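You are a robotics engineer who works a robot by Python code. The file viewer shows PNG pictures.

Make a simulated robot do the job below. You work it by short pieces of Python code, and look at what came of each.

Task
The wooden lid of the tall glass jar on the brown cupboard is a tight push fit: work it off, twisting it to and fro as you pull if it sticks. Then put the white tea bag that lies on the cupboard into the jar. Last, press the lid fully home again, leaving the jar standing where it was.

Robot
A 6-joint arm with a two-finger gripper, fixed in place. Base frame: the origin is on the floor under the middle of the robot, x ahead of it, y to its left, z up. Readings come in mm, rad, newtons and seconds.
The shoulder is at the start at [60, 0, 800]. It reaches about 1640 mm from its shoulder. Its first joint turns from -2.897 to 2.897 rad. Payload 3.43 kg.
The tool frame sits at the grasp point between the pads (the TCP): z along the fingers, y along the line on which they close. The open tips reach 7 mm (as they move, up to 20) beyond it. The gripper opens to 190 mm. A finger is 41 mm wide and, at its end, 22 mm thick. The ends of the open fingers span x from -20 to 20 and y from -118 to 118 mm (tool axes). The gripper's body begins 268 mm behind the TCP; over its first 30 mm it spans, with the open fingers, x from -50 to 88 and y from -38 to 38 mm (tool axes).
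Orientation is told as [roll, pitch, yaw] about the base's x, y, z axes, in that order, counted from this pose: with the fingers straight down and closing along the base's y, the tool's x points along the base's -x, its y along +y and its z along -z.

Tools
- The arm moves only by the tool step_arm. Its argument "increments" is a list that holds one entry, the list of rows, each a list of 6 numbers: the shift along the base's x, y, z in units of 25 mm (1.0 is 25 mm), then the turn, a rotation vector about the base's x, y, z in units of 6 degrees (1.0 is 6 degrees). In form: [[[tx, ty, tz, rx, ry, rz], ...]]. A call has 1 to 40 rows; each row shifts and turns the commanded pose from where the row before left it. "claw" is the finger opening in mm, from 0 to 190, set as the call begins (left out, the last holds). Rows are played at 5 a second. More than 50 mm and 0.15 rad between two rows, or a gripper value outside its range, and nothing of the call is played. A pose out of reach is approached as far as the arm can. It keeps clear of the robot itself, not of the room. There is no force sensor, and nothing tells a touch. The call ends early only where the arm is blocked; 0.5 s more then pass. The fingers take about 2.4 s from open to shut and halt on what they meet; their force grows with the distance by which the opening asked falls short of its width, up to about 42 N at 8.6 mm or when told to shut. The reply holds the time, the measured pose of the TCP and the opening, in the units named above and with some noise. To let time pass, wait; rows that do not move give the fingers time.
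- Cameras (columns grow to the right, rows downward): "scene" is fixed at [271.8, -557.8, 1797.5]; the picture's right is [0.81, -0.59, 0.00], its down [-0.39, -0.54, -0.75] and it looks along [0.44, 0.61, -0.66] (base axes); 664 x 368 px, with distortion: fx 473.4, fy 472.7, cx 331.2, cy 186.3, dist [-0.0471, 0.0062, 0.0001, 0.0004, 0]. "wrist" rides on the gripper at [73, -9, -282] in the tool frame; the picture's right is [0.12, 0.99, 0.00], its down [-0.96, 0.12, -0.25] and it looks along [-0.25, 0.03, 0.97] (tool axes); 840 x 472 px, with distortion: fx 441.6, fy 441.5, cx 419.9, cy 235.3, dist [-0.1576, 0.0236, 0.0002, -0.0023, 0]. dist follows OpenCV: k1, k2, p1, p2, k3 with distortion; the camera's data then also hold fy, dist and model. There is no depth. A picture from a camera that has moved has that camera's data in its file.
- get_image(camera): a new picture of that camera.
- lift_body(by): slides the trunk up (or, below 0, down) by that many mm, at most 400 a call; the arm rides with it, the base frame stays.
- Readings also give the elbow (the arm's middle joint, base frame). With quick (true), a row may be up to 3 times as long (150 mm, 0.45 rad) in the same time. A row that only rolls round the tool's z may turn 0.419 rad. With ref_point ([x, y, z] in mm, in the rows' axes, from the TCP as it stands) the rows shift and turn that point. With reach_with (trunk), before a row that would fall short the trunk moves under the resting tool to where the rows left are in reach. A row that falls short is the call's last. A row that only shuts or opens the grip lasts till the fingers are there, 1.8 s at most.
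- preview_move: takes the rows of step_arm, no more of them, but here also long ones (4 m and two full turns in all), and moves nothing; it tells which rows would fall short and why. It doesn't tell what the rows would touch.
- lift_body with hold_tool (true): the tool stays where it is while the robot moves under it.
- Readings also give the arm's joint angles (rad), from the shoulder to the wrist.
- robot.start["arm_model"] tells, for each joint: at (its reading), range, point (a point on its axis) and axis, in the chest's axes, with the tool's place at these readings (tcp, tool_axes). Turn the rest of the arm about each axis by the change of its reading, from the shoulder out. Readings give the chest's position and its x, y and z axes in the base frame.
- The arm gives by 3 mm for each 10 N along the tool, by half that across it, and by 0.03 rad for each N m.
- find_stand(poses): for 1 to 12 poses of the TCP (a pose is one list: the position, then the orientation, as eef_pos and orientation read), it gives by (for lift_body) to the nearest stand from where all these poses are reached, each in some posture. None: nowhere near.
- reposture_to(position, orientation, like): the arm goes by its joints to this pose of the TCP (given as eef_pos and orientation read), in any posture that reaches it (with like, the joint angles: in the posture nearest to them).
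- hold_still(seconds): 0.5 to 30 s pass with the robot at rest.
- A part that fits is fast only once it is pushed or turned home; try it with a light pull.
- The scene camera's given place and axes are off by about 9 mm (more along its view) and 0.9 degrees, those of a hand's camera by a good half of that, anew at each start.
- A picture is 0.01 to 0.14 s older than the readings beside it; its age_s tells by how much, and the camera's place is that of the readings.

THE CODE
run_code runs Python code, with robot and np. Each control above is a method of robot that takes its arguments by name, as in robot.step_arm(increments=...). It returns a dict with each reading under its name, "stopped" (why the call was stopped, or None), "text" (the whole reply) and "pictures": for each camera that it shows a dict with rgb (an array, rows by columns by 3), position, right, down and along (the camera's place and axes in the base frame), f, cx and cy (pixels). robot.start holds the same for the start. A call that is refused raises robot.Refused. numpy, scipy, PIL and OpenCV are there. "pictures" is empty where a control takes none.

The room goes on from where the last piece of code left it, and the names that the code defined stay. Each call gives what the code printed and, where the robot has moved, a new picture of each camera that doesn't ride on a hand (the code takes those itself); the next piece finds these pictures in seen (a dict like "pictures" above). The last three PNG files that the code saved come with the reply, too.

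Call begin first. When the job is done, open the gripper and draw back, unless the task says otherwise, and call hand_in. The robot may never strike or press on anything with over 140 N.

Request:
begin()

```text
The code runs in /workdir/runs/start0.
clock: 0.0
eef_pos: [643.4, 274.6, 1229.5]
orientation: [0.002, 0.0, 0.001]
width: 190.1
joint angles: [-0.44, 0.15, 0.0, 1.215, 0.0, 1.778, 0.44]
elbow: [200.0, 64.5, 1494.0]
trunk travel left (down, up): [-175.0, 65.0]
chest position: [0.5, 0.1, 799.6]
chest axes: [[1.0, 0.0004, -0.0001], [-0.0004, 1.0, -0.0001], [0.0001, 0.0001, 1.0]]
at 0 s; pictures: scene
```

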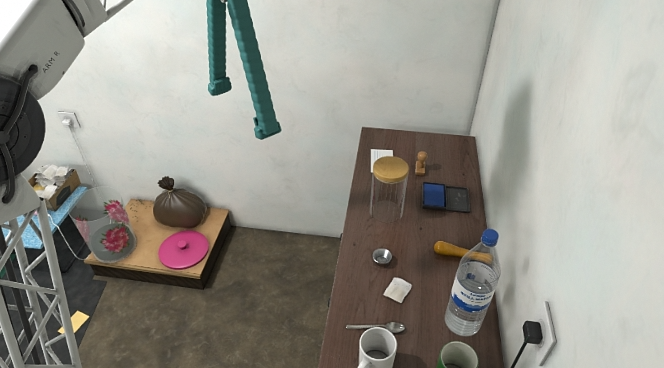

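```python
from PIL import Image
import cv2
print(robot.start.keys())
for k,v in robot.start.items():
    if k!='pictures': print(k,v)
r=robot.get_image(camera='wrist')
print(r.keys())
p=r['pictures']['wrist']
print({k:v for k,v in p.items() if k!='rgb'})
Image.fromarray(p['rgb']).save('w.png')
s=robot.start['pictures']['scene']
print({k:v for k,v in s.items() if k!='rgb'})
Image.fromarray(s['rgb']).crop((300,100,560,368)).resize((1040,1072),Image.BICUBIC).save('s.png')
```

```text
dict_keys(['stopped', 'text', 'clock', 'eef_pos', 'orientation', 'width', 'joint angles', 'elbow', 'trunk travel left (down, up)', 'chest position', 'chest axes', 'pictures', 'arm_model'])
stopped None
text clock: 0.0
eef_pos: [643.4, 274.6, 1229.5]
orientation: [0.002, 0.0, 0.001]
width: 190.1
joint angles: [-0.44, 0.15, 0.0, 1.215, 0.0, 1.778, 0.44]
elbow: [200.0, 64.5, 1494.0]
trunk travel left (down, up): [-175.0, 65.0]
chest position: [0.5, 0.1, 799.6]
chest axes: [[1.0, 0.0004, -0.0001], [-0.0004, 1.0, -0.0001], [0.0001, 0.0001, 1.0]]
clock 0.0
eef_pos [643.4, 274.6, 1229.5]
orientation [0.002, 0.0, 0.001]
width 190.1
joint angles [-0.44, 0.15, 0.0, 1.215, 0.0, 1.778, 0.44]
elbow [200.0, 64.5, 1494.0]
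trunk travel left (down, up) [-175.0, 65.0]
chest position [0.5, 0.1, 799.6]
chest axes [[1.0, 0.0004, -0.0001], [-0.0004, 1.0, -0.0001], [0.0001, 0.0001, 1.0]]
arm_model {'at': [-0.43965, 0.1494, 0.0, 1.2144, -0.00017, 1.77779, 0.4393], 'range': [[-2.86234, 2.86234], [-1.46608, 2.05949], [0.0, 0.0], [0.03491, 2.56563], [-2.86234, 2.86234], [-2.00713, 2.00713], [-3.00197, 3.00197]], 'point': [[60.0, -0.1, -214.3], [60.0, -0.1, 0.1], [88.5, 13.3, 210.0], [197.9, 64.7, 692.7], [334.2, 128.8, 773.0], [642.8, 273.9, 844.6], [642.8, 273.9, 774.6]], 'axis': [[0.0001, 0.0001, -1.0], [-0.4256, 0.9049, 0.0001], [0.0, 0.0, 0.0], [-0.4256, 0.9049, 0.0001], [0.8856, 0.4165, 0.2055], [-0.4256, 0.9049, 0.0], [0.0, 0.0, -1.0]], 'slides': [False, False, False, False, False, False, False], 'tcp': [642.8, 273.9, 429.6], 'tool_axes': [[-1.0, -0.0003, 0.0], [-0.0003, 1.0, 0.0], [0.0, 0.0, -1.0]]}
dict_keys(['stopped', 'text', 'taken', 'pictures'])
{'position': array([ 569.8,  267.2, 1512.4]), 'right': array([-1.18e-01,  9.93e-01, -3.00e-04]), 'down': array([0.9615, 0.1144, 0.2499]), 'along': array([ 0.2482,  0.0292, -0.9683]), 'f': 441.6, 'cx': 419.9, 'cy': 235.3, 'fy': 441.5, 'dist': array([-0.1576,  0.0236,  0.0002, -0.0023,  0.    ]), 'model': 'radial', 'age_s': 0.021}
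{'position': array([ 271.8, -557.8, 1797.5]), 'right': array([ 0.8102, -0.5861,  0.    ]), 'down': array([-0.3873, -0.5354, -0.7506]), 'along': array([ 0.4399,  0.6081, -0.6608]), 'f': 473.4, 'cx': 331.2, 'cy': 186.3, 'fy': 472.7, 'dist': array([-0.0471,  0.0062,  0.0001,  0.0004,  0.    ]), 'model': 'radial', 'age_s': 0.069}
at 0 s; pictures: w.png, s.png
```

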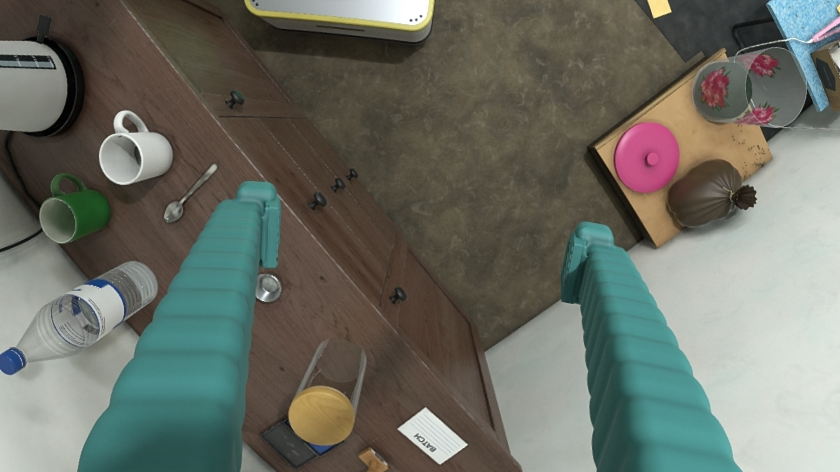

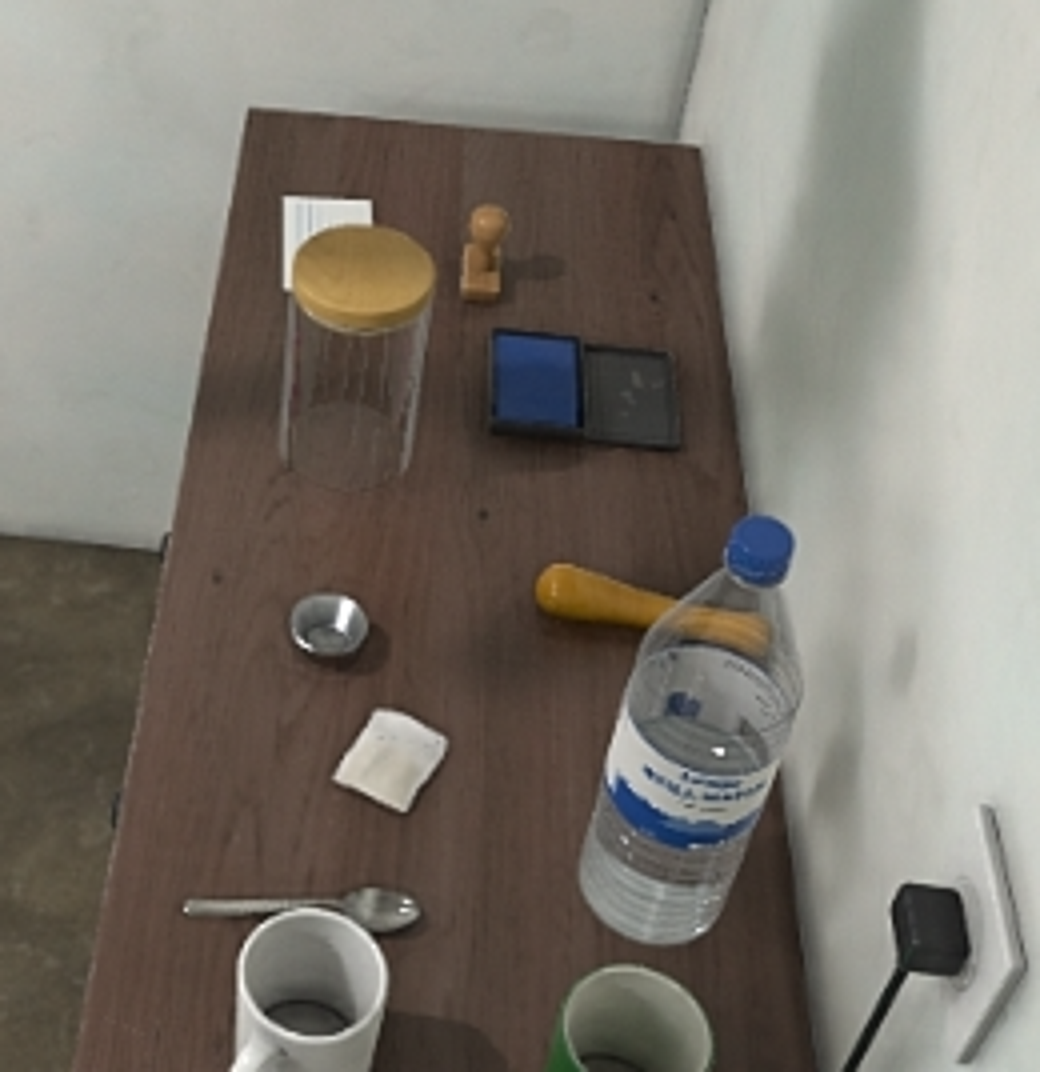

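```python
from scipy.spatial.transform import Rotation as Rot
def Kof(p): return np.array([[p['f'],0,p['cx']],[0,p['fy'],p['cy']],[0,0,1.]])
def Rc(p): return np.array([p['right'],p['down'],p['along']],float)
def ray(p,u,v):
    x=cv2.undistortPointsIter(np.array([[[u,v]]],float),Kof(p),np.array(p['dist'],float),None,None,(3,100,1e-9))[0,0]
    d=Rc(p).T@np.array([x[0],x[1],1.]); return np.array(p['position'],float), d/np.linalg.norm(d)
def onz(p,u,v,z):
    o,d=ray(p,u,v); return o+d*(z-o[2])/d[2]
def proj(p,P):
    P=np.atleast_2d(np.array(P,float)); Q=(P-p['position'])@Rc(p).T
    return cv2.projectPoints(Q,np.zeros(3),np.zeros(3),Kof(p),np.array(p['dist'],float))[0][:,0]
def tri(*obs):
    A=np.zeros((3,3));b=np.zeros(3);rs=[]
    for p,u,v in obs:
        o,d=ray(p,u,v);M=np.eye(3)-np.outer(d,d);A+=M;b+=M@o;rs.append((o,M))
    X=np.linalg.solve(A,b); return X.round(1),[round(float(np.linalg.norm(M@(X-o))),1) for o,M in rs]
w0=p;s0=s
def S(x,y): return (300+(x+.5)/4-.5,100+(y+.5)/4-.5)
print('lid',tri((w0,321,417),(s0,*S(364,268))))
print('cup',tri((w0,267,288),(s0,*S(329,622))))
print('spoon end',tri((w0,215,166),(s0,*S(186,908))))
print('spoon tip',tri((w0,167,222),(s0,*S(420,912))))
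print('mug',tri((w0,120,159),(s0,*S(313,972))))
print('bottle cap',tri((w0,8,363),(s0,*S(762,542))))
print('card',tri((w0,467,444),(s0,*S(284,196))))
print('card',tri((w0,440,464),(s0,*S(371,200))))
```

```text
lid (array([1001.5,  171.7,  971.9]), [1.4, 1.4])
cup (array([872.4,  38.6, 814.4]), [0.3, 0.3])
spoon end (array([673.8, -67.4, 788.1]), [2.4, 2.4])
spoon tip (array([ 781.9, -154.7,  793.5]), [0.6, 0.6])
mug (array([ 665.9, -183.2,  880.8]), [0.0, 0.0])
bottle cap (array([ 907.2, -222.3, 1097.7]), [1.7, 1.7])
card (array([1155.4,  429.7,  812. ]), [0.6, 0.6])
card (array([1216.1,  385. ,  807.6]), [0.0, 0.0])
at 0 s; pictures: none, as the robot has not moved
```

```python
for n,(x,y) in dict(cornerFL=(248,108),cornerBL=(701,148),front=(80,1060),back=(815,1060),jarbase=(348,445),bag=(390,760),pestle1=(560,590),pestle2=(770,630),bottle=(650,900),stamp=(480,290),ink=(535,385),ink2=(630,395)).items():
    print(n,onz(s0,*S(x,y),800).round(0))
for u,v in [(125,5),(300,222),(505,471)]: print(onz(w0,u,v,800).round())
for x,y in [(293,268),(436,272)]: print(onz(s0,*S(x,y),972))
def Rtool(o):
    return Rot.from_euler('xyz',o).as_matrix()@np.diag([-1.,1,-1])
state={}
def upd(r):
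    state['pos']=np.array(r['eef_pos'],float);state['R']=Rtool(r['orientation']);state['w']=r['width'];state['r']=r
    return r
upd(robot.start)
def rep(r):
    print('t',r['clock'],'pos',r['eef_pos'],'ori',r['orientation'],'w',r['width'],'q',r['joint angles'],'stop',r['stopped'])
cmd={'pos':state['pos'].copy(),'R':Rtool([0,0,0])}
def rows_to(pos=None,R=None,step=25,ang=0.1,frm=None):
    p0,R0=frm if frm else (cmd['pos'],cmd['R'])
    pos=p0 if pos is None else np.array(pos,float); R=R0 if R is None else R
    d=pos-p0; rv=Rot.from_matrix(R@R0.T).as_rotvec()
    n=max(1,int(np.ceil(max(np.linalg.norm(d)/step,np.linalg.norm(rv)/ang))))
    return [list(d/n/25)+list(np.degrees(rv)/n/6)]*n,pos,R
print(robot.preview_move(increments=[rows_to([1001,172,1200])[0]])['text'])
```

```text
cornerFL [1225.  567.  800.]
cornerBL [1520.  276.  800.]
front [ 560. -116.  800.]
back [ 893. -360.  800.]
jarbase [1005.  171.  800.]
bag [838. -64. 800.]
pestle1 [1030.  -25.  800.]
pestle2 [1121. -136.  800.]
bottle [ 895. -233.  800.]
stamp [1214.  246.  800.]
ink [1168.  136.  800.]
ink2 [1220.   85.  800.]
[ 420. -238.  800.]
[753.  87. 800.]
[1230.  523.  800.]
[963.32899332 201.13301743 972.        ]
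[1040.75807091  139.78212444  972.        ]
would fall short: row 13, 14, 15 (row 13: joint 5 at its end (1 is at the shoulder); short by 25.0 mm and 0.017 rad; no clear posture reaches the last pose from here; it does with the tool turned by [0.367, -0.367, 0.0] rad about the base axes; with reach_with the robot looks for a place from which the rows are in reach)
at 0 s; pictures: scene
```

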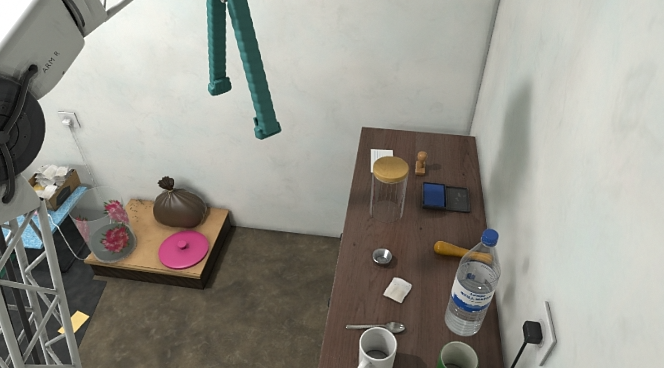

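```python
for z in [960,1000,1050,1100,1130,1160]:
    try:
        r=robot.find_stand(poses=[[1001,172,z,0,0,0]])
        print(z,r['text'])
    except robot.Refused as e: print(z,e)
r=robot.find_stand(poses=[[1001,172,1100,0,0,0],[1001,172,900,0,0,0],[838,-64,810,0,0,0],[838,-64,1150,0,0,0]]);print(r['text'])
```

```text
960 by: 0.0
1000 by: 0.0
1050 by: None
1100 by: None
1130 by: None
1160 by: None
by: None
at 0 s; pictures: scene
```

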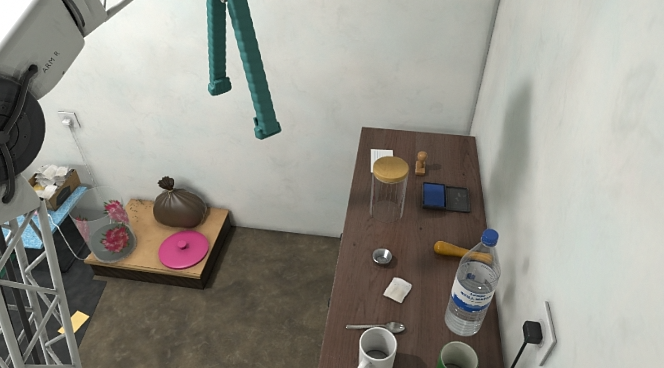

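```python
am=robot.start['arm_model']
def fk(q,trunk=0):
    T=np.eye(4)
    for i in range(7):
        a=np.array(am['axis'][i]);
        if np.linalg.norm(a)<.5: continue
        R=Rot.from_rotvec(a/np.linalg.norm(a)*(q[i]-am['at'][i])).as_matrix();pt=np.array(am['point'][i])
        M=np.eye(4);M[:3,:3]=R;M[:3,3]=pt-R@pt;T=T@M
    return T[:3,:3]@am['tcp']+T[:3,3]+[0,0,800+trunk], T[:3,:3]@np.array(am['tool_axes']).T
from scipy.optimize import least_squares
def ik(pos,R,trunk=0,q0=None):
    q0=np.array(state['r']['joint angles'] if q0 is None else q0)
    def f(q):
        p,Rr=fk(q,trunk);return np.r_[p-pos,300*Rot.from_matrix(Rr@R.T).as_rotvec(),q[2]]
    s=least_squares(f,q0);return s.x.round(3),round(s.cost,3)
for tr in [0,65]:
  for z in [960,1000,1050,1100,1150,1200]:
    print(tr,z,ik(np.array([1001,172,z]),Rtool([0,0,0]),tr))
for z in [1000,1050,1100]:
    print(robot.preview_move(increments=[rows_to([1001,172,z])[0]])['text'])
```

```text
0 960 (array([-0.181,  0.607,  0.   ,  1.017, -0.   ,  1.518,  0.181]), np.float64(0.0))
0 1000 (array([-0.181,  0.613, -0.   ,  0.927, -0.   ,  1.602,  0.181]), np.float64(0.0))
0 1050 (array([-0.181,  0.633, -0.   ,  0.79 , -0.   ,  1.718,  0.181]), np.float64(0.0))
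0 1100 (array([-0.181,  0.675, -0.   ,  0.606, -0.   ,  1.861,  0.181]), np.float64(0.0))
0 1150 (array([-0.181,  0.829, -0.   ,  0.16 , -0.   ,  2.151,  0.181]), np.float64(0.273))
0 1200 (array([-0.181,  0.786, -0.   ,  0.16 , -0.   ,  2.14 ,  0.181]), np.float64(252.093))
65 960 (array([-0.181,  0.609, -0.   ,  1.138, -0.   ,  1.394,  0.181]), np.float64(0.0))
65 1000 (array([-0.181,  0.606,  0.   ,  1.067, -0.   ,  1.469,  0.181]), np.float64(0.0))
65 1050 (array([-0.181,  0.61 ,  0.   ,  0.962, -0.   ,  1.57 ,  0.181]), np.float64(0.0))
65 1100 (array([-0.181,  0.625, -0.   ,  0.835, -0.   ,  1.682,  0.181]), np.float64(0.0))
65 1150 (array([-0.181,  0.659,  0.   ,  0.669, -0.   ,  1.814,  0.181]), np.float64(0.0))
65 1200 (array([-0.181,  0.74 ,  0.   ,  0.395, -0.   ,  2.007,  0.181]), np.float64(0.0))
every row is in reach
every row is in reach
every row is in reach
at 0 s; pictures: scene
```

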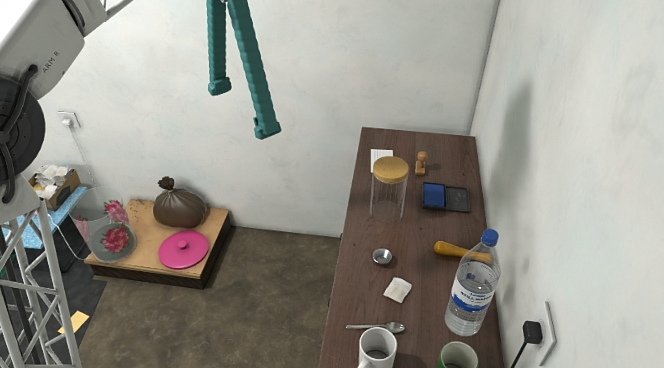

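```python
r=robot.lift_body(by=55,hold_tool=True);upd(r);rep(r)
cmd['pos']=state['pos'].copy()
def go(pos=None,R=None,step=25,ang=0.1,claw=None,quiet=False):
    rows,p,Rr=rows_to(pos,R,step,ang)
    for i in range(0,len(rows),40):
        kw={} if claw is None else {'claw':claw}
        r=robot.step_arm(increments=[rows[i:i+40]],**kw);upd(r)
        if r['stopped']:
            print('STOPPED',r['text']);cmd['pos']=state['pos'].copy();cmd['R']=state['R'].copy();return r
    cmd['pos']=p;cmd['R']=Rr
    if not quiet: rep(r)
    return r
views={}
def snap(name,cam='wrist',save=True):
    p=robot.get_image(camera=cam)['pictures'][cam];p['tcp']=state['pos'].copy();p['Rt']=state['R'].copy();p['w']=state['w'];views[name]=p
    if save: Image.fromarray(p['rgb']).save(name+'.png')
    return p
def crop(p,box,sc,name):
    Image.fromarray(p['rgb']).crop(box).resize((int((box[2]-box[0])*sc),int((box[3]-box[1])*sc)),Image.BICUBIC).save(name+'.png')
go([860,120,1130]);snap('a1')
go([1001,172,1080]);snap('a2')
```

```text
t 1.5 pos [643.2, 274.0, 1228.6] ori [0.002, 0.0, 0.001] w 190.1 q [-0.44, 0.129, 0.0, 1.351, 0.0, 1.662, 0.44] stop None
t 4.4 pos [861.0, 120.3, 1131.2] ori [0.004, 0.006, 0.001] w 190.1 q [-0.147, 0.368, 0.0, 1.199, 0.003, 1.578, 0.147] stop None
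t 6.2 pos [1001.8, 173.7, 1080.4] ori [-0.003, 0.003, 0.0] w 190.1 q [-0.185, 0.627, 0.0, 0.852, -0.002, 1.667, 0.183] stop None
at 6 s; pictures: scene, a1.png, a2.png
```

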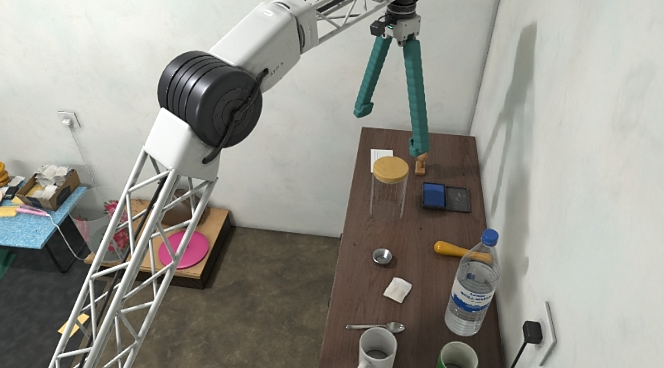

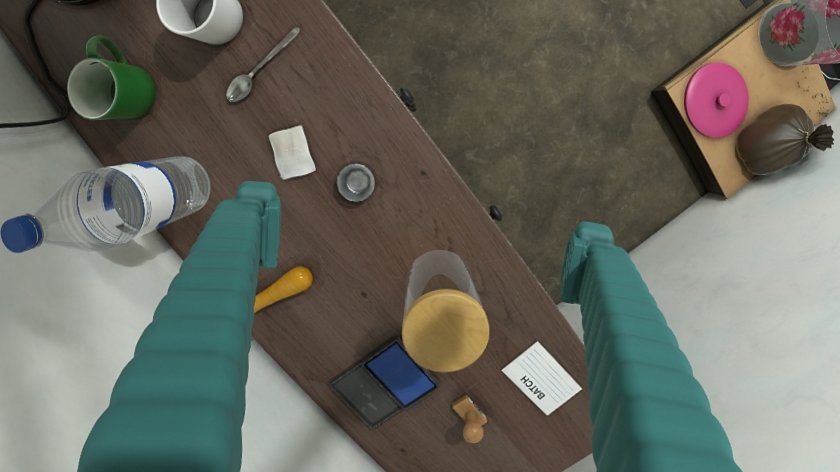

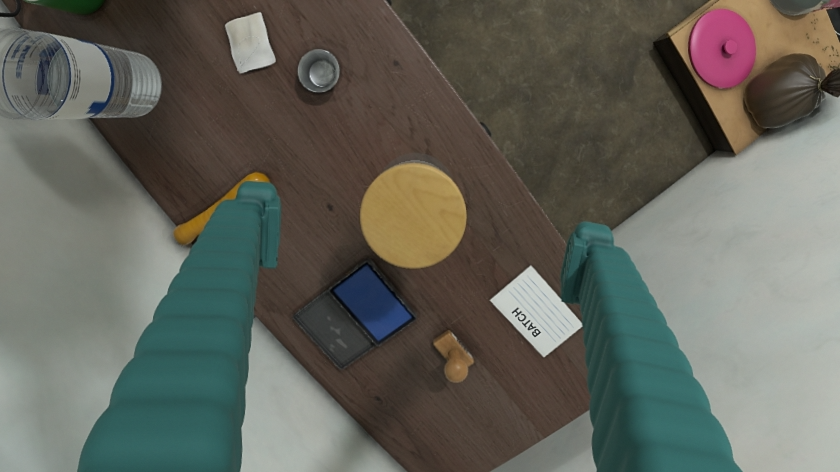

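```python
def settle(t=0.5):
    return upd(robot.hold_still(seconds=t))
def Rt(yaw=0,pitch=0,roll=0): return Rtool(np.radians([roll,pitch,yaw]))
settle();snap('b0')
go([1001,172,1060],Rt(60));settle();snap('b1')
go([980,150,1080],Rt(120));settle();snap('b2')
go([1001,172,1060],Rt(0),ang=.14);
go([1001,172,1060],Rt(-55));settle();snap('b3')
go([900,120,1050],Rt(0));settle();snap('b4')
go([910,160,1030],Rt(0,-35));settle();snap('b5')
```

```text
t 9.2 pos [1000.9, 172.3, 1062.9] ori [0.004, 0.0, 1.044] w 190.1 q [-0.18, 0.616, 0.0, 0.908, 0.003, 1.621, -0.866] stop None
t 12.3 pos [980.0, 150.7, 1080.9] ori [-0.002, -0.001, 2.094] w 190.1 q [-0.161, 0.572, 0.0, 0.951, 0.002, 1.618, -1.934] stop None
t 16.2 pos [1001.8, 171.9, 1062.0] ori [-0.004, 0.0, -0.007] w 190.1 q [-0.182, 0.614, 0.0, 0.909, -0.002, 1.618, 0.188] stop None
t 18.7 pos [1001.0, 172.8, 1062.8] ori [0.0, 0.0, -0.963] w 190.1 q [-0.183, 0.613, 0.0, 0.911, -0.002, 1.616, 1.147] stop None
t 21.5 pos [899.5, 122.6, 1051.5] ori [0.002, -0.003, 0.004] w 190.1 q [-0.143, 0.421, 0.0, 1.272, 0.002, 1.445, 0.141] stop None
t 24.1 pos [909.3, 160.2, 1031.3] ori [-0.001, -0.61, -0.001] w 190.1 q [-0.258, 0.145, 0.0, 1.869, -0.286, 0.552, 0.457] stop None
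at 25 s; pictures: scene, b3.png, b4.png, b5.png
```

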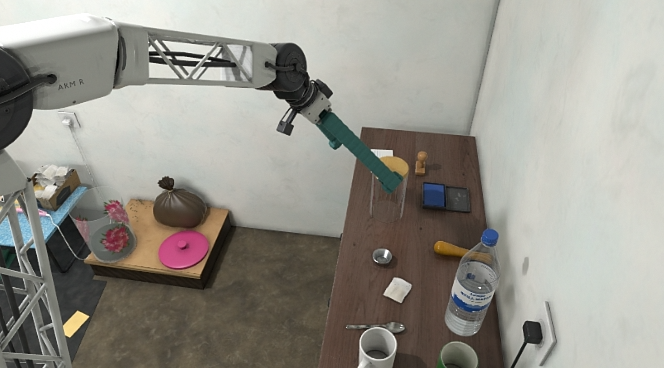

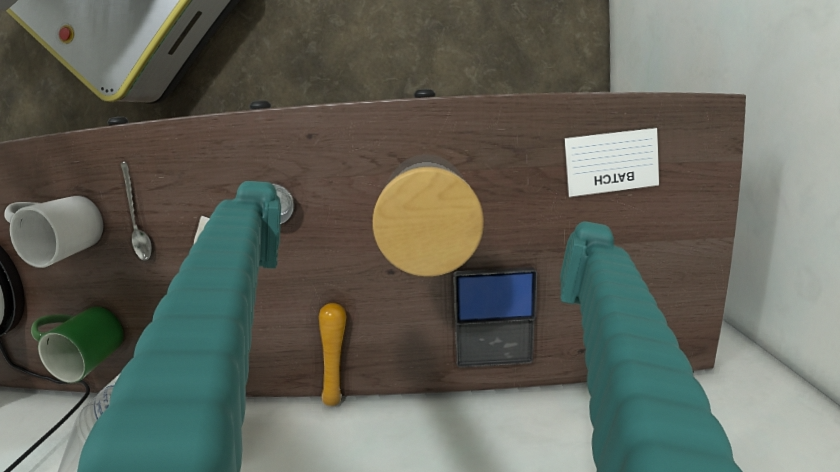

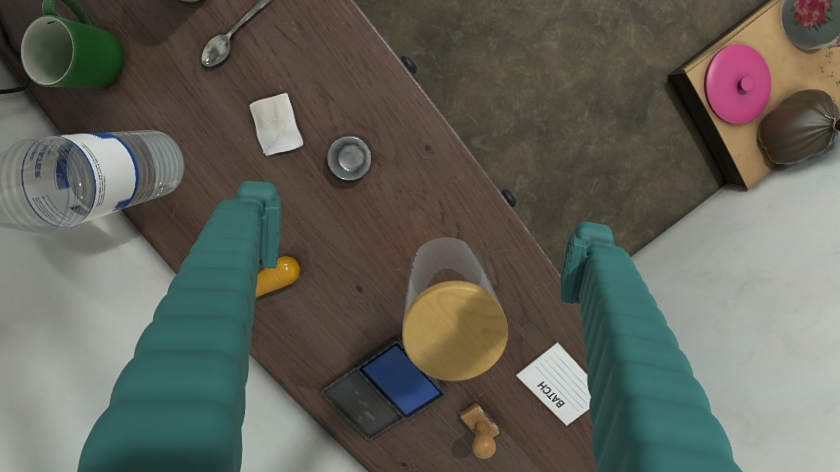

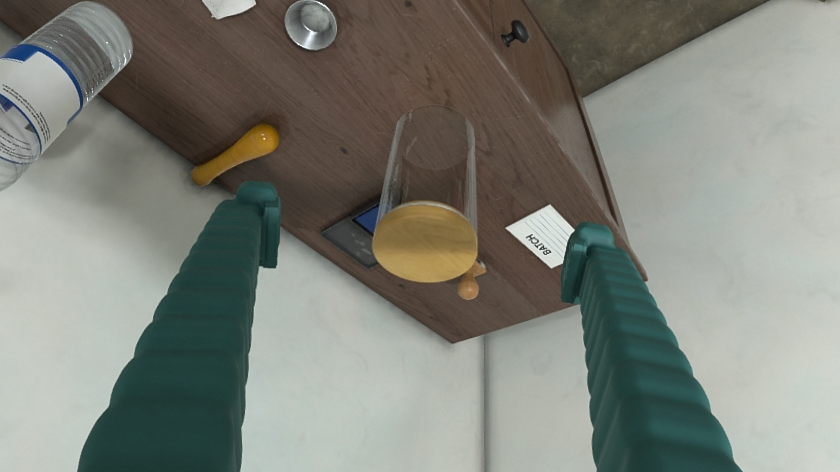

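```python
views['w0']=w0;w0['tcp']=np.array(robot.start['eef_pos']);w0['Rt']=Rtool(robot.start['orientation'])
for n,p in views.items():
    print(n,(p['Rt'].T@(p['position']-p['tcp'])).round(1),(p['Rt'].T@p['along']).round(4),(p['Rt'].T@p['right']).round(4))
sift=cv2.SIFT_create(contrastThreshold=0.01)
def fmask(p):
    hsv=cv2.cvtColor(p['rgb'],cv2.COLOR_RGB2HSV)
    m=((hsv[...,0]>75)&(hsv[...,0]<98)&(hsv[...,1]>90)).astype(np.uint8)
    return (1-cv2.dilate(m,np.ones((15,15),np.uint8)))*255
names=['b0','b1','b2','b3','b4','b5','a1']
F={n:sift.detectAndCompute(cv2.cvtColor(views[n]['rgb'],cv2.COLOR_RGB2GRAY),fmask(views[n])) for n in names}
bf=cv2.BFMatcher();M=[]
import itertools
for a,b in itertools.combinations(names,2):
    c=0
    for m,n in bf.knnMatch(F[a][1],F[b][1],k=2):
        if m.distance<.7*n.distance:
            ua=F[a][0][m.queryIdx].pt;ub=F[b][0][m.trainIdx].pt
            ua=(ua[0]-.25,ua[1]-.25);ub=(ub[0]-.25,ub[1]-.25)
            X,e=tri((views[a],*ua),(views[b],*ub))
            if e[0]<8 and -100<X[2]<1100: M.append((a,b,ua,ub,X));c+=1
    print(a,b,c,end='; ')
crop(views['b5'],(340,90,510,310),5,'c1')
```

```text
a1 [  72.7   -7.7 -283.4] [-0.2473  0.027   0.9685] [0.1185 0.993  0.0027]
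a2 [  74.1   -7.  -282.6] [-0.2451  0.0309  0.969 ] [ 0.1192  0.9929 -0.0015]
b0 [  73.    -7.2 -283. ] [-0.2448  0.0296  0.9691] [ 0.1203  0.9927 -0.    ]
b1 [  71.7   -9.7 -281.7] [-0.2463  0.0292  0.9688] [1.190e-01 9.929e-01 4.000e-04]
b2 [  72.7  -10.7 -283.5] [-0.2468  0.0284  0.9686] [0.1194 0.9928 0.0014]
b3 [  73.3   -8.6 -283.2] [-0.2445  0.0304  0.9692] [ 1.194e-01  9.928e-01 -9.000e-04]
b4 [  74.    -9.1 -282.9] [-0.2454  0.0292  0.9689] [1.213e-01 9.926e-01 8.000e-04]
b5 [  71.7   -7.3 -281.9] [-0.2451  0.0292  0.9691] [1.197e-01 9.928e-01 3.000e-04]
w0 [  73.6   -6.8 -282.9] [-0.2482  0.027   0.9684] [0.117  0.9931 0.0023]
b0 b1 182; b0 b2 228; b0 b3 228; b0 b4 330; b0 b5 64; b0 a1 291; b1 b2 359; b1 b3 122; b1 b4 194; b1 b5 17; b1 a1 243; b2 b3 114; b2 b4 193; b2 b5 14; b2 a1 234; b3 b4 216; b3 b5 66; b3 a1 200; b4 b5 64; b4 a1 535; b5 a1 46;
at 25 s; pictures: c1.png
```

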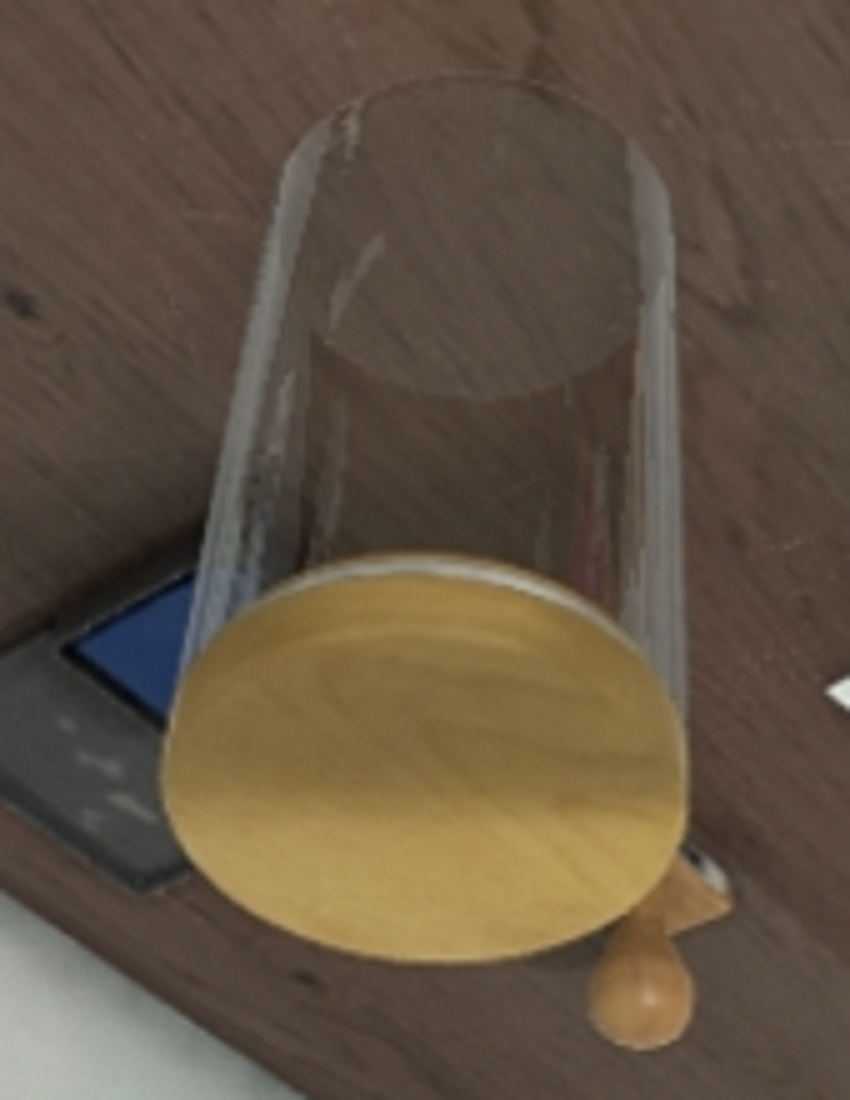

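```python
def und(p,uv):
    x=cv2.undistortPointsIter(np.array(uv,float).reshape(-1,1,2),Kof(p),np.array(p['dist'],float),None,None,(3,100,1e-9))[:,0]
    return np.c_[x,np.ones(len(x))]
def orth(R):
    u,_,v=np.linalg.svd(R);return u@v
def corr(p,x):
    q=dict(p);R=orth(Rc(p)).T
    q['position']=p['position']+R@x[:3];R2=R@Rot.from_rotvec(x[3:6]).as_matrix()
    q['right'],q['down'],q['along']=R2.T;return q
pairs={}
for a,b,ua,ub,X in M: pairs.setdefault((a,b),[]).append((ua,ub))
PU={k:(und(views[k[0]],[m[0] for m in v]),und(views[k[1]],[m[1] for m in v])) for k,v in pairs.items()}
def res(x,sp=.4,sr=.001):
    C={n:corr(views[n],x[:6]+x[6+6*i:12+6*i]) for i,n in enumerate(names)}
    out=[]
    for (a,b),(A,B) in PU.items():
        da=A@Rc(C[a]);db=B@Rc(C[b]);t=C[b]['position']-C[a]['position'];t=t/np.linalg.norm(t)
        na=np.cross(t,da);nb=np.cross(t,db)
        e=(na*db).sum(1)/np.sqrt((na**2).sum(1)+(nb**2).sum(1))*441
        out.append(e/.4)
    pr=(x[6:].reshape(-1,6)/([sp]*3+[sr]*3)).ravel()
    return np.concatenate(out+[pr,x[:6]/([5]*3+[.01]*3)])
x0=np.zeros(6+6*len(names));sc=np.tile([1,1,1,.002,.002,.002],len(names)+1)
def rob(x):
    r=res(x);n=len(r)-len(x);e=r[:n];r[:n]=np.sign(e)*np.sqrt(np.log1p(e*e));return r
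s=least_squares(res,x0,x_scale=sc,loss='soft_l1');s=least_squares(rob,s.x,x_scale=sc)
print(np.median(abs(res(x0)))*.4,np.median(abs(res(s.x)))*.4)
np.set_printoptions(suppress=True,linewidth=150)
print(s.x.reshape(-1,6).round(4))
cov=np.linalg.inv(s.jac.T@s.jac);print(np.sqrt(np.diag(cov))[:6])
MX=s.x[:6].copy()
C={n:corr(views[n],s.x[:6]+s.x[6+6*i:12+6*i]) for i,n in enumerate(names)}
Xs=np.array([tri((C[a],*ua),(C[b],*ub))[0] for a,b,ua,ub,X in M if np.linalg.norm(C[a]['position']-C[b]['position'])>90])
T=Xs[(Xs[:,2]>785)&(Xs[:,2]<825)]
print(len(T),np.percentile(T[:,2],[10,25,50,75,90]))
f=least_squares(lambda c:c[0]+c[1]*(T[:,0]-950)+c[2]*(T[:,1]-100)-T[:,2],[800,0,0],loss='cauchy');print(f.x)
L=Xs[(np.hypot(Xs[:,0]-1001,Xs[:,1]-172)<45)&(Xs[:,2]>900)];print(len(L),L[:,2])
```

```text
0.7859123043572408 0.11831237390698926
[[-1.2835 -2.8067 -2.4515 -0.0029 -0.0014 -0.0008]
 [-0.1287  0.3023  0.1172  0.0001  0.0004  0.0004]
 [ 0.4287  0.0002 -0.1722 -0.0001  0.0004 -0.0001]
 [ 0.0399 -0.1208  0.0826  0.0005 -0.0007  0.0001]
 [ 0.1412 -0.6174  0.1984 -0.0005 -0.0008  0.0004]
 [ 0.0216  0.7799  0.1622 -0.001  -0.0002  0.0004]
 [-0.4104  0.0149 -0.1526 -0.0002 -0.0012 -0.0006]
 [-0.1005 -0.3771 -0.2512  0.0011  0.0021 -0.0006]]
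[0.2671502  0.37676555 1.49444362 0.00055063 0.00064217 0.00135809]
158 [786.    787.45  791.15  795.775 800.7  ]
[788.4490774    0.02140476  -0.02002645]
34 [961.4 961.6 961.6 960.2 961.4 960.8 961.9 962.2 949.  961.9 959.6 940.2 960.1 960.1 961.7 961.4 962.6 960.6 961.7 949.4 961.3 954.8 962.6 961.6
 961.7 961.4 960.4 961.3 961.3 961.3 959.5 922.6 950.1 960.9]
at 25 s; pictures: none, as the robot has not moved
```

```python
rows=[]
for a,b,ua,ub,X in M:
    if np.linalg.norm(C[a]['position']-C[b]['position'])>90:
        Y,e=tri((C[a],*ua),(C[b],*ub))
        if e[0]<.4 and 740<Y[2]<830: rows.append(Y)
rows=np.array(rows);print(len(rows));print(np.histogram(rows[:,2],bins=np.arange(760,812,2)))
T=rows
f=least_squares(lambda c:c[0]+c[1]*(T[:,0]-950)+c[2]*(T[:,1]-100)-T[:,2],[784,0,0],loss='cauchy');print(f.x)
```

```text
874
(array([  0,   1,   0,   0,   0,   2,   5,  10,  46, 182, 369, 128,  55,  13,  12,   7,   6,  22,   3,   8,   1,   0,   1,   1,   0]), array([760, 762, 764, 766, 768, 770, 772, 774, 776, 778, 780, 782, 784, 786, 788, 790, 792, 794, 796, 798, 800, 802, 804, 806, 808, 810]))
[780.62737603   0.00544768  -0.0020687 ]
at 25 s; pictures: none, as the robot has not moved
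```

```python
def lidmask(p,seed):
    rgb=p['rgb'].astype(float)
    g=cv2.GaussianBlur(rgb[...,0]*.4+rgb[...,1]*.6-rgb[...,2],(0,0),.6)
    m=(g>45).astype(np.uint8)
    n,l=cv2.connectedComponents(m);mm=(l==l[int(seed[1]),int(seed[0])]).astype(np.uint8)
    return mm,g
def lidedge(p,seed,thr=45):
    mm,g=lidmask(p,seed)
    ys,xs=np.nonzero(mm);c=np.array([xs.mean(),ys.mean()])
    from scipy.ndimage import map_coordinates
    pts=[]
    for a in np.radians(np.arange(0,360,4)):
        rr=np.arange(10,130,.1);v=map_coordinates(g,[c[1]+rr*np.sin(a),c[0]+rr*np.cos(a)],order=1)
        i=np.argmax(v<thr);pts.append(c+rr[i]*np.array([np.cos(a),np.sin(a)]))
    return np.array(pts)
def fitc(P):
    f=least_squares(lambda c:np.hypot(P[:,0]-c[0],P[:,1]-c[1])-c[2],[P[:,0].mean(),P[:,1].mean(),45],loss='cauchy',f_scale=.4);return f.x.round(2),np.abs(f.fun).mean().round(2)
for n in ['b0','b1','b2','b3','b4','a1']:
    p=C[n];E=lidedge(p,proj(p,[1001,172,961])[0]);P=np.array([onz(p,u,v,961.3) for u,v in E]);print(n,fitc(P))
def draw(p,box,sc,name,circles=(),pts=()):
    im=np.array(Image.fromarray(p['rgb']).crop(box).resize((int((box[2]-box[0])*sc),int((box[3]-box[1])*sc)),Image.BICUBIC))
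    for (x,y,z,r,col) in circles:
        a=np.linspace(0,2*np.pi,90);uv=proj(p,np.c_[x+r*np.cos(a),y+r*np.sin(a),z+0*a])
        for u,v in uv: cv2.circle(im,(int((u+.5-box[0])*sc),int((v+.5-box[1])*sc)),1,col,-1)
    for P,col in pts:
        u,v=proj(p,P)[0];cv2.drawMarker(im,(int((u+.5-box[0])*sc),int((v+.5-box[1])*sc)),col,0,14)
    Image.fromarray(im).save(name+'.png')
```

```text
b0 (array([1011.65,  167.9 ,   49.79]), np.float64(0.13))
b1 (array([1011.75,  167.07,   49.13]), np.float64(0.35))
b2 (array([1012.56,  167.42,   49.6 ]), np.float64(0.08))
b3 (array([1011.89,  168.45,   49.84]), np.float64(0.14))
b4 (array([1008.86,  168.21,   50.7 ]), np.float64(1.07))
a1 (array([1009.13,  168.03,   50.47]), np.float64(0.84))
at 25 s; pictures: none, as the robot has not moved
```

```python
JX,JY=1012,167.8
p=C['b5']
draw(p,(355,185,495,295),8,'c1',circles=[(JX,JY,961.3,49.3,(255,0,0)),(JX,JY,946,49.3,(0,0,255)),(JX,JY,936,45,(0,255,0))])
draw(p,(355,90,495,295),5,'c2',circles=[(JX,JY,781,48,(255,0,0))])
```

```text
at 25 s; pictures: c1.png, c2.png
```

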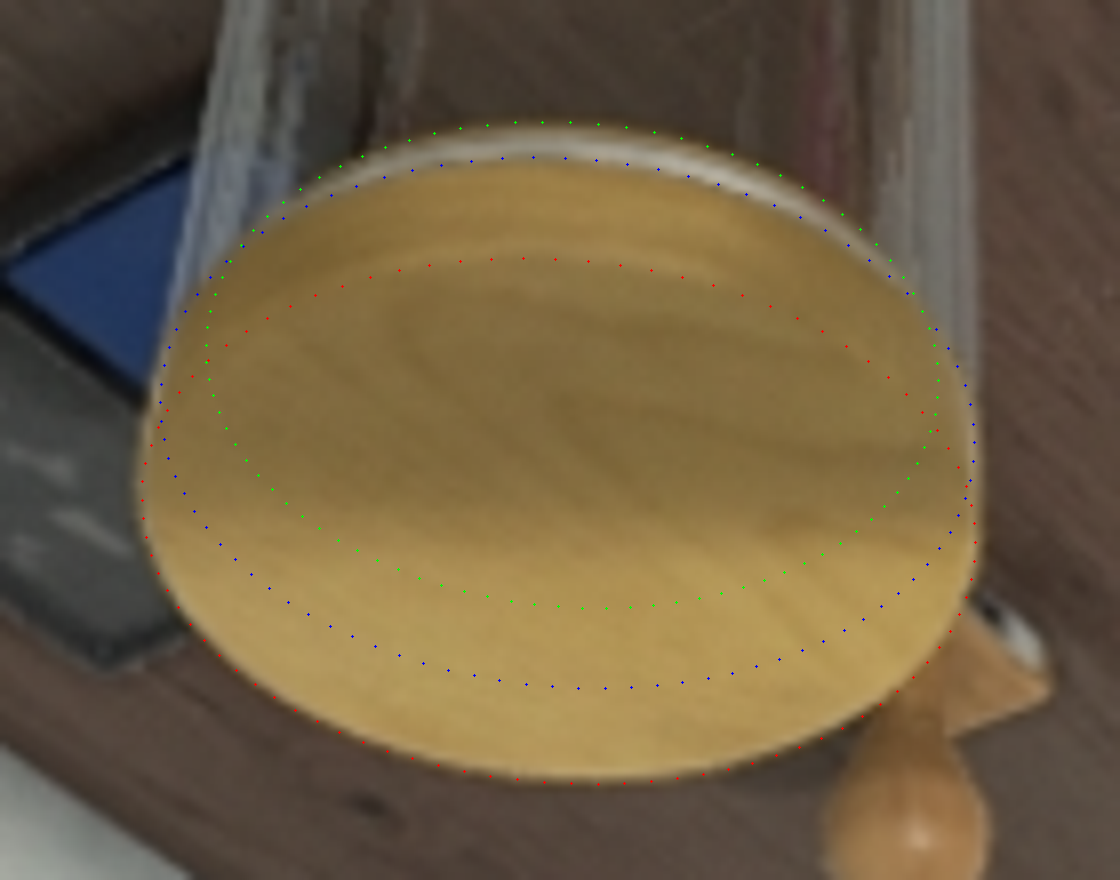

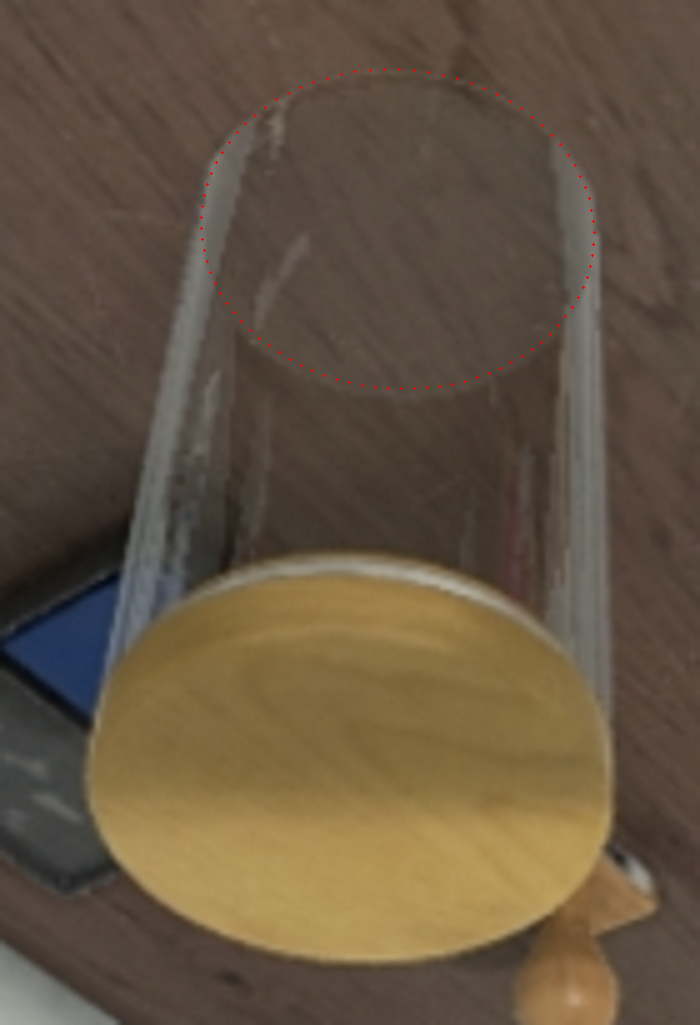

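```python
go([940,165,1060],Rt(0,-10))
go([JX,JY,1020],Rt(54),claw=100);settle(1);snap('d0')
sp=snap('sd0','scene',False)
crop(sp,(340,80,450,230),7,'c1')
```

```text
t 26.1 pos [938.9, 166.9, 1062.2] ori [0.004, -0.17, -0.002] w 190.1 q [-0.201, 0.386, 0.0, 1.321, -0.031, 1.265, 0.209] stop None
t 28.6 pos [1010.6, 167.7, 1019.2] ori [-0.001, 0.004, 0.946] w 100.1 q [-0.175, 0.628, 0.0, 0.969, -0.003, 1.548, -0.77] stop None
at 30 s; pictures: scene, d0.png, c1.png
```

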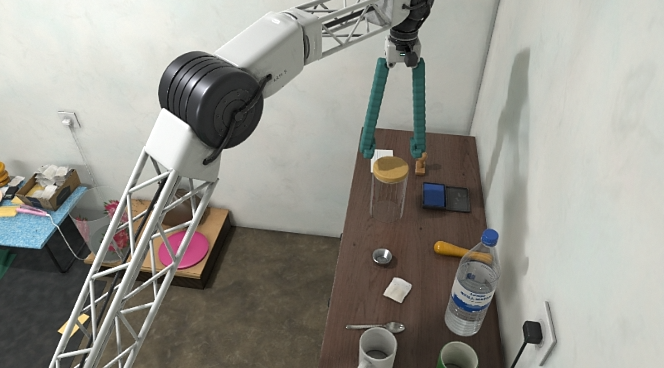

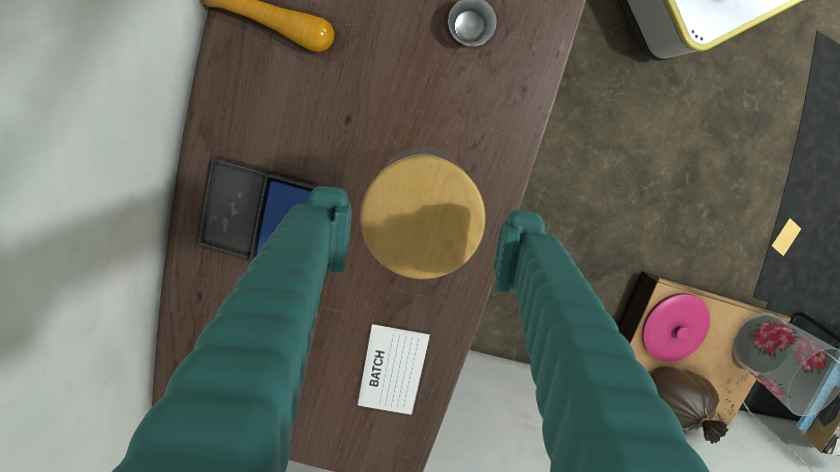

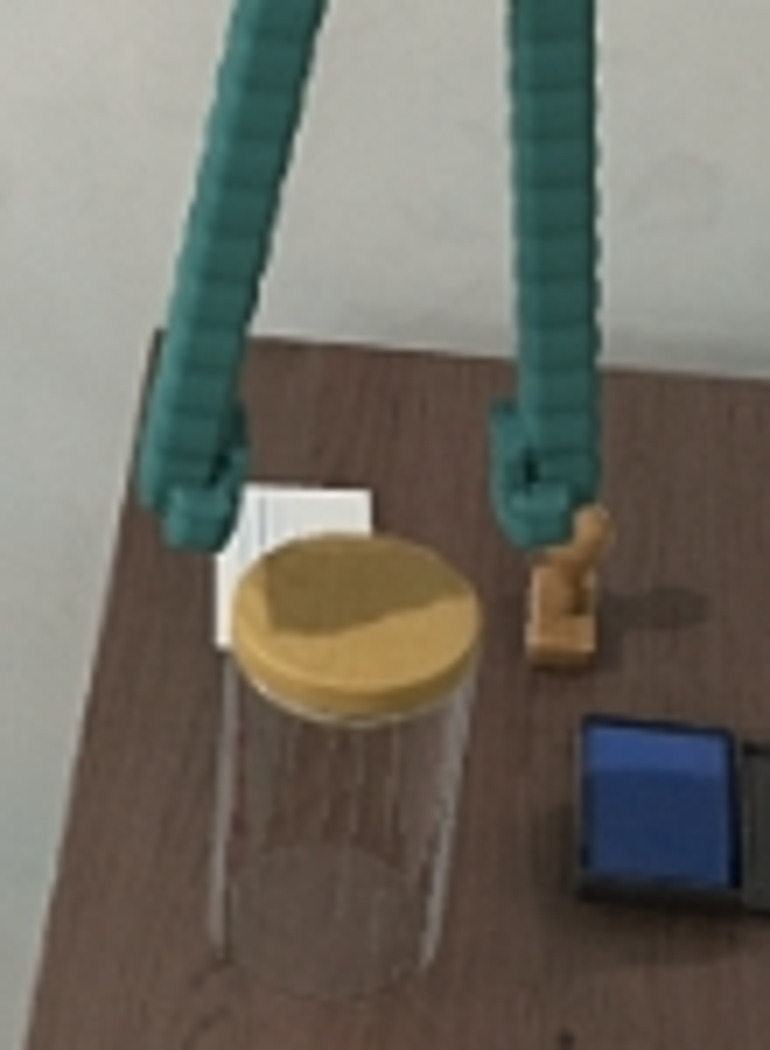

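```python
def cal(p):
    q=corr(p,MX);return q
def tp(p,v): return p['tcp']+p['Rt']@np.array(v,float)
p=cal(views['d0'])
pts=[]
for sy in(-50,50):
  for sx in(-20.5,20.5):
    for z,col in((-17,(255,0,0)),(0,(255,255,0)),(17,(255,255,255))): pts.append((tp(p,[sx,sy,z]),col))
draw(p,(290,170,570,310),5,'c1',pts=pts,circles=[(JX,JY,961.3,49.3,(255,0,0))])
```

```text
at 30 s; pictures: c1.png
```

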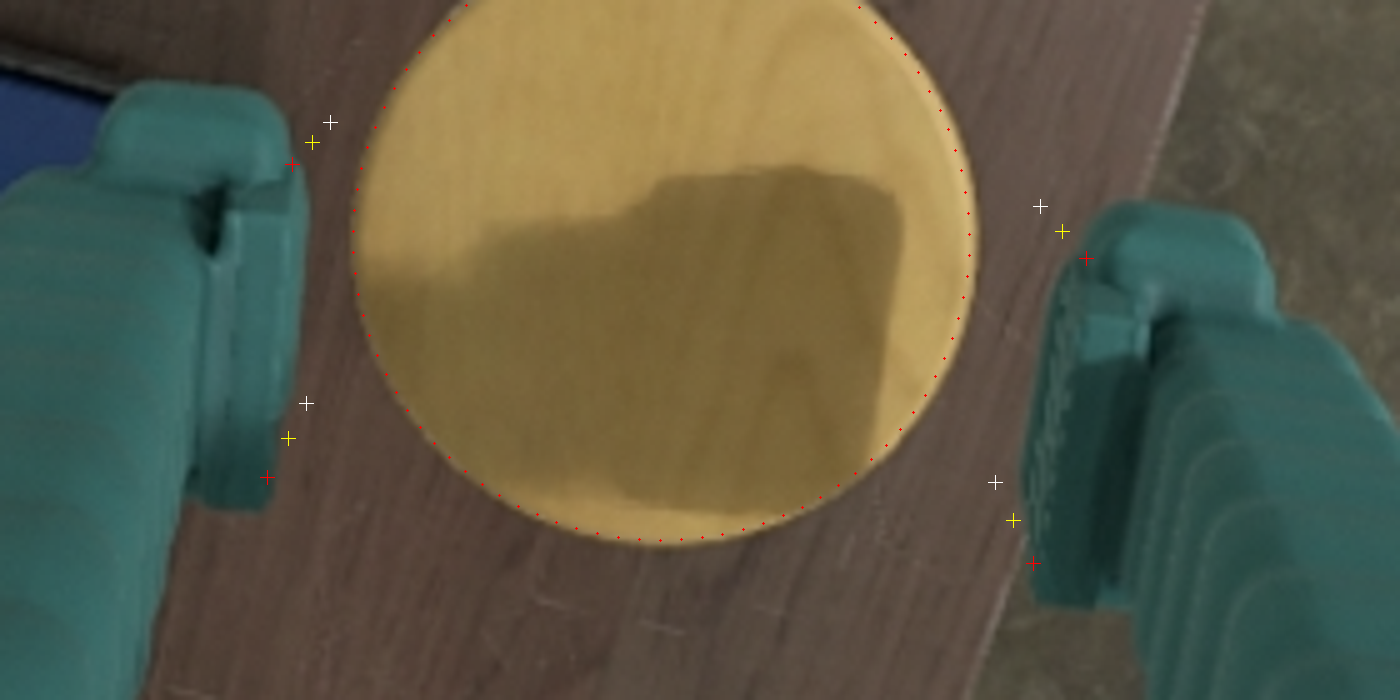

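```python
go([JX,JY,988],claw=70);settle(.5)
base=None
for z in np.arange(988,972,-1.5):
    go([JX,JY,z],quiet=True)
    zs=[state['pos'][2]]+[settle()['eef_pos'][2] for _ in range(2)]
    e=np.mean(zs[1:])-z
    print(z,zs,round(e,2),state['w'],state['pos'][:2])
    if base is None: base=e
    if e-base>2.0: break
snap('d1')
go([JX,JY,990])
```

```text
t 30.5 pos [1012.8, 169.1, 989.1] ori [-0.002, 0.002, 0.944] w 70.1 q [-0.176, 0.627, 0.0, 1.028, -0.003, 1.489, -0.768] stop None
988.0 [np.float64(989.3), 989.3, 989.2] 1.25 70.1 [1013.   169.1]
986.5 [np.float64(989.1), 989.3, 989.3] 2.8 70.1 [1014.4  167.3]
985.0 [np.float64(985.2), 985.4, 985.3] 0.35 70.1 [1013.1  167.7]
983.5 [np.float64(984.1), 984.2, 984.2] 0.7 70.1 [1012.9  167.8]
982.0 [np.float64(984.6), 984.2, 984.9] 2.55 70.1 [1011.4  168.2]
980.5 [np.float64(982.7), 982.8, 982.9] 2.35 70.1 [1013.5  168.5]
979.0 [np.float64(981.3), 981.4, 981.4] 2.4 70.1 [1012.6  168.2]
977.5 [np.float64(979.0), 979.2, 979.2] 1.7 70.1 [1011.5  170.2]
976.0 [np.float64(978.6), 978.6, 978.6] 2.6 69.9 [1011.5  170.2]
974.5 [np.float64(978.5), 978.5, 978.5] 4.0 69.9 [1011.5  170.2]
t 46.3 pos [1010.6, 169.4, 991.8] ori [-0.002, 0.0, 0.944] w 69.9 q [-0.178, 0.621, 0.0, 1.033, -0.003, 1.487, -0.766] stop None
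at 46 s; pictures: scene, d1.png
```

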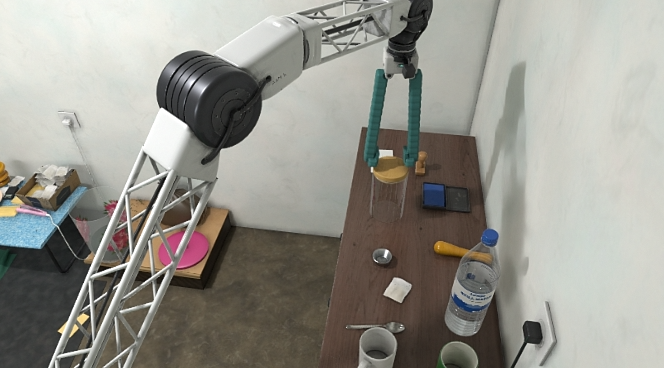

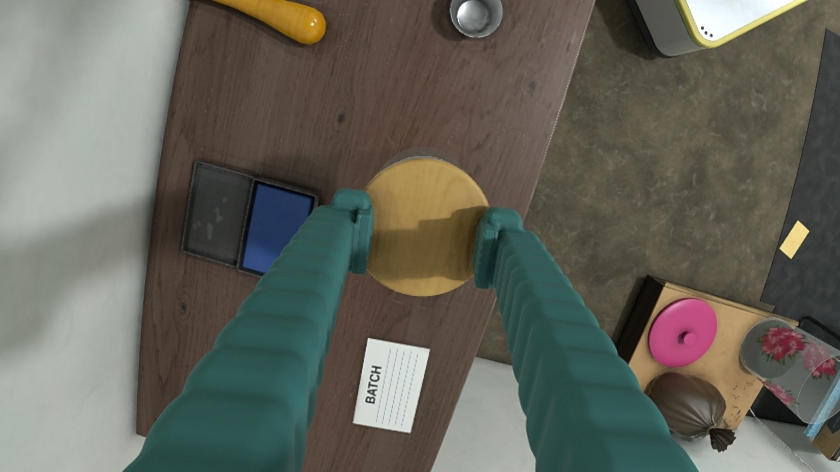

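```python
def servo(pos,tol=.7,n=4):
    pos=np.array(pos,float)
    for i in range(n):
        e=pos-state['pos']
        if np.abs(e).max()<tol: break
        go(cmd['pos']+e*.7,quiet=True)
    rep(state['r']);print('cmd',cmd['pos'].round(1))
go([JX,JY,990],claw=122);settle(.5)
go([JX,JY,963],step=10);servo([JX,JY,963.3]);settle()
p=cal(snap('d2'))
E=lidedge(p,proj(p,[JX,JY,961])[0]);P=np.array([onz(p,u,v,961.3) for u,v in E]);print(fitc(P),state['pos'])
sp=snap('sd2','scene',False)
crop(sp,(340,110,450,230),7,'c1')
```

```text
t 47.7 pos [1011.6, 170.4, 991.6] ori [-0.002, 0.002, 0.944] w 121.8 q [-0.178, 0.625, 0.0, 1.028, -0.003, 1.491, -0.766] stop None
t 49.2 pos [1011.6, 167.9, 964.4] ori [0.0, 0.002, 0.944] w 121.8 q [-0.176, 0.625, 0.0, 1.082, -0.003, 1.436, -0.768] stop None
t 51.6 pos [1011.7, 169.5, 962.1] ori [-0.002, 0.002, 0.944] w 121.8 q [-0.176, 0.627, 0.0, 1.082, -0.003, 1.435, -0.766] stop None
cmd [1011.9  167.5  960.8]
(array([1010.07,  167.19,   49.66]), np.float64(3.03)) [1011.7  169.4  962.1]
at 52 s; pictures: scene, d2.png, c1.png
```

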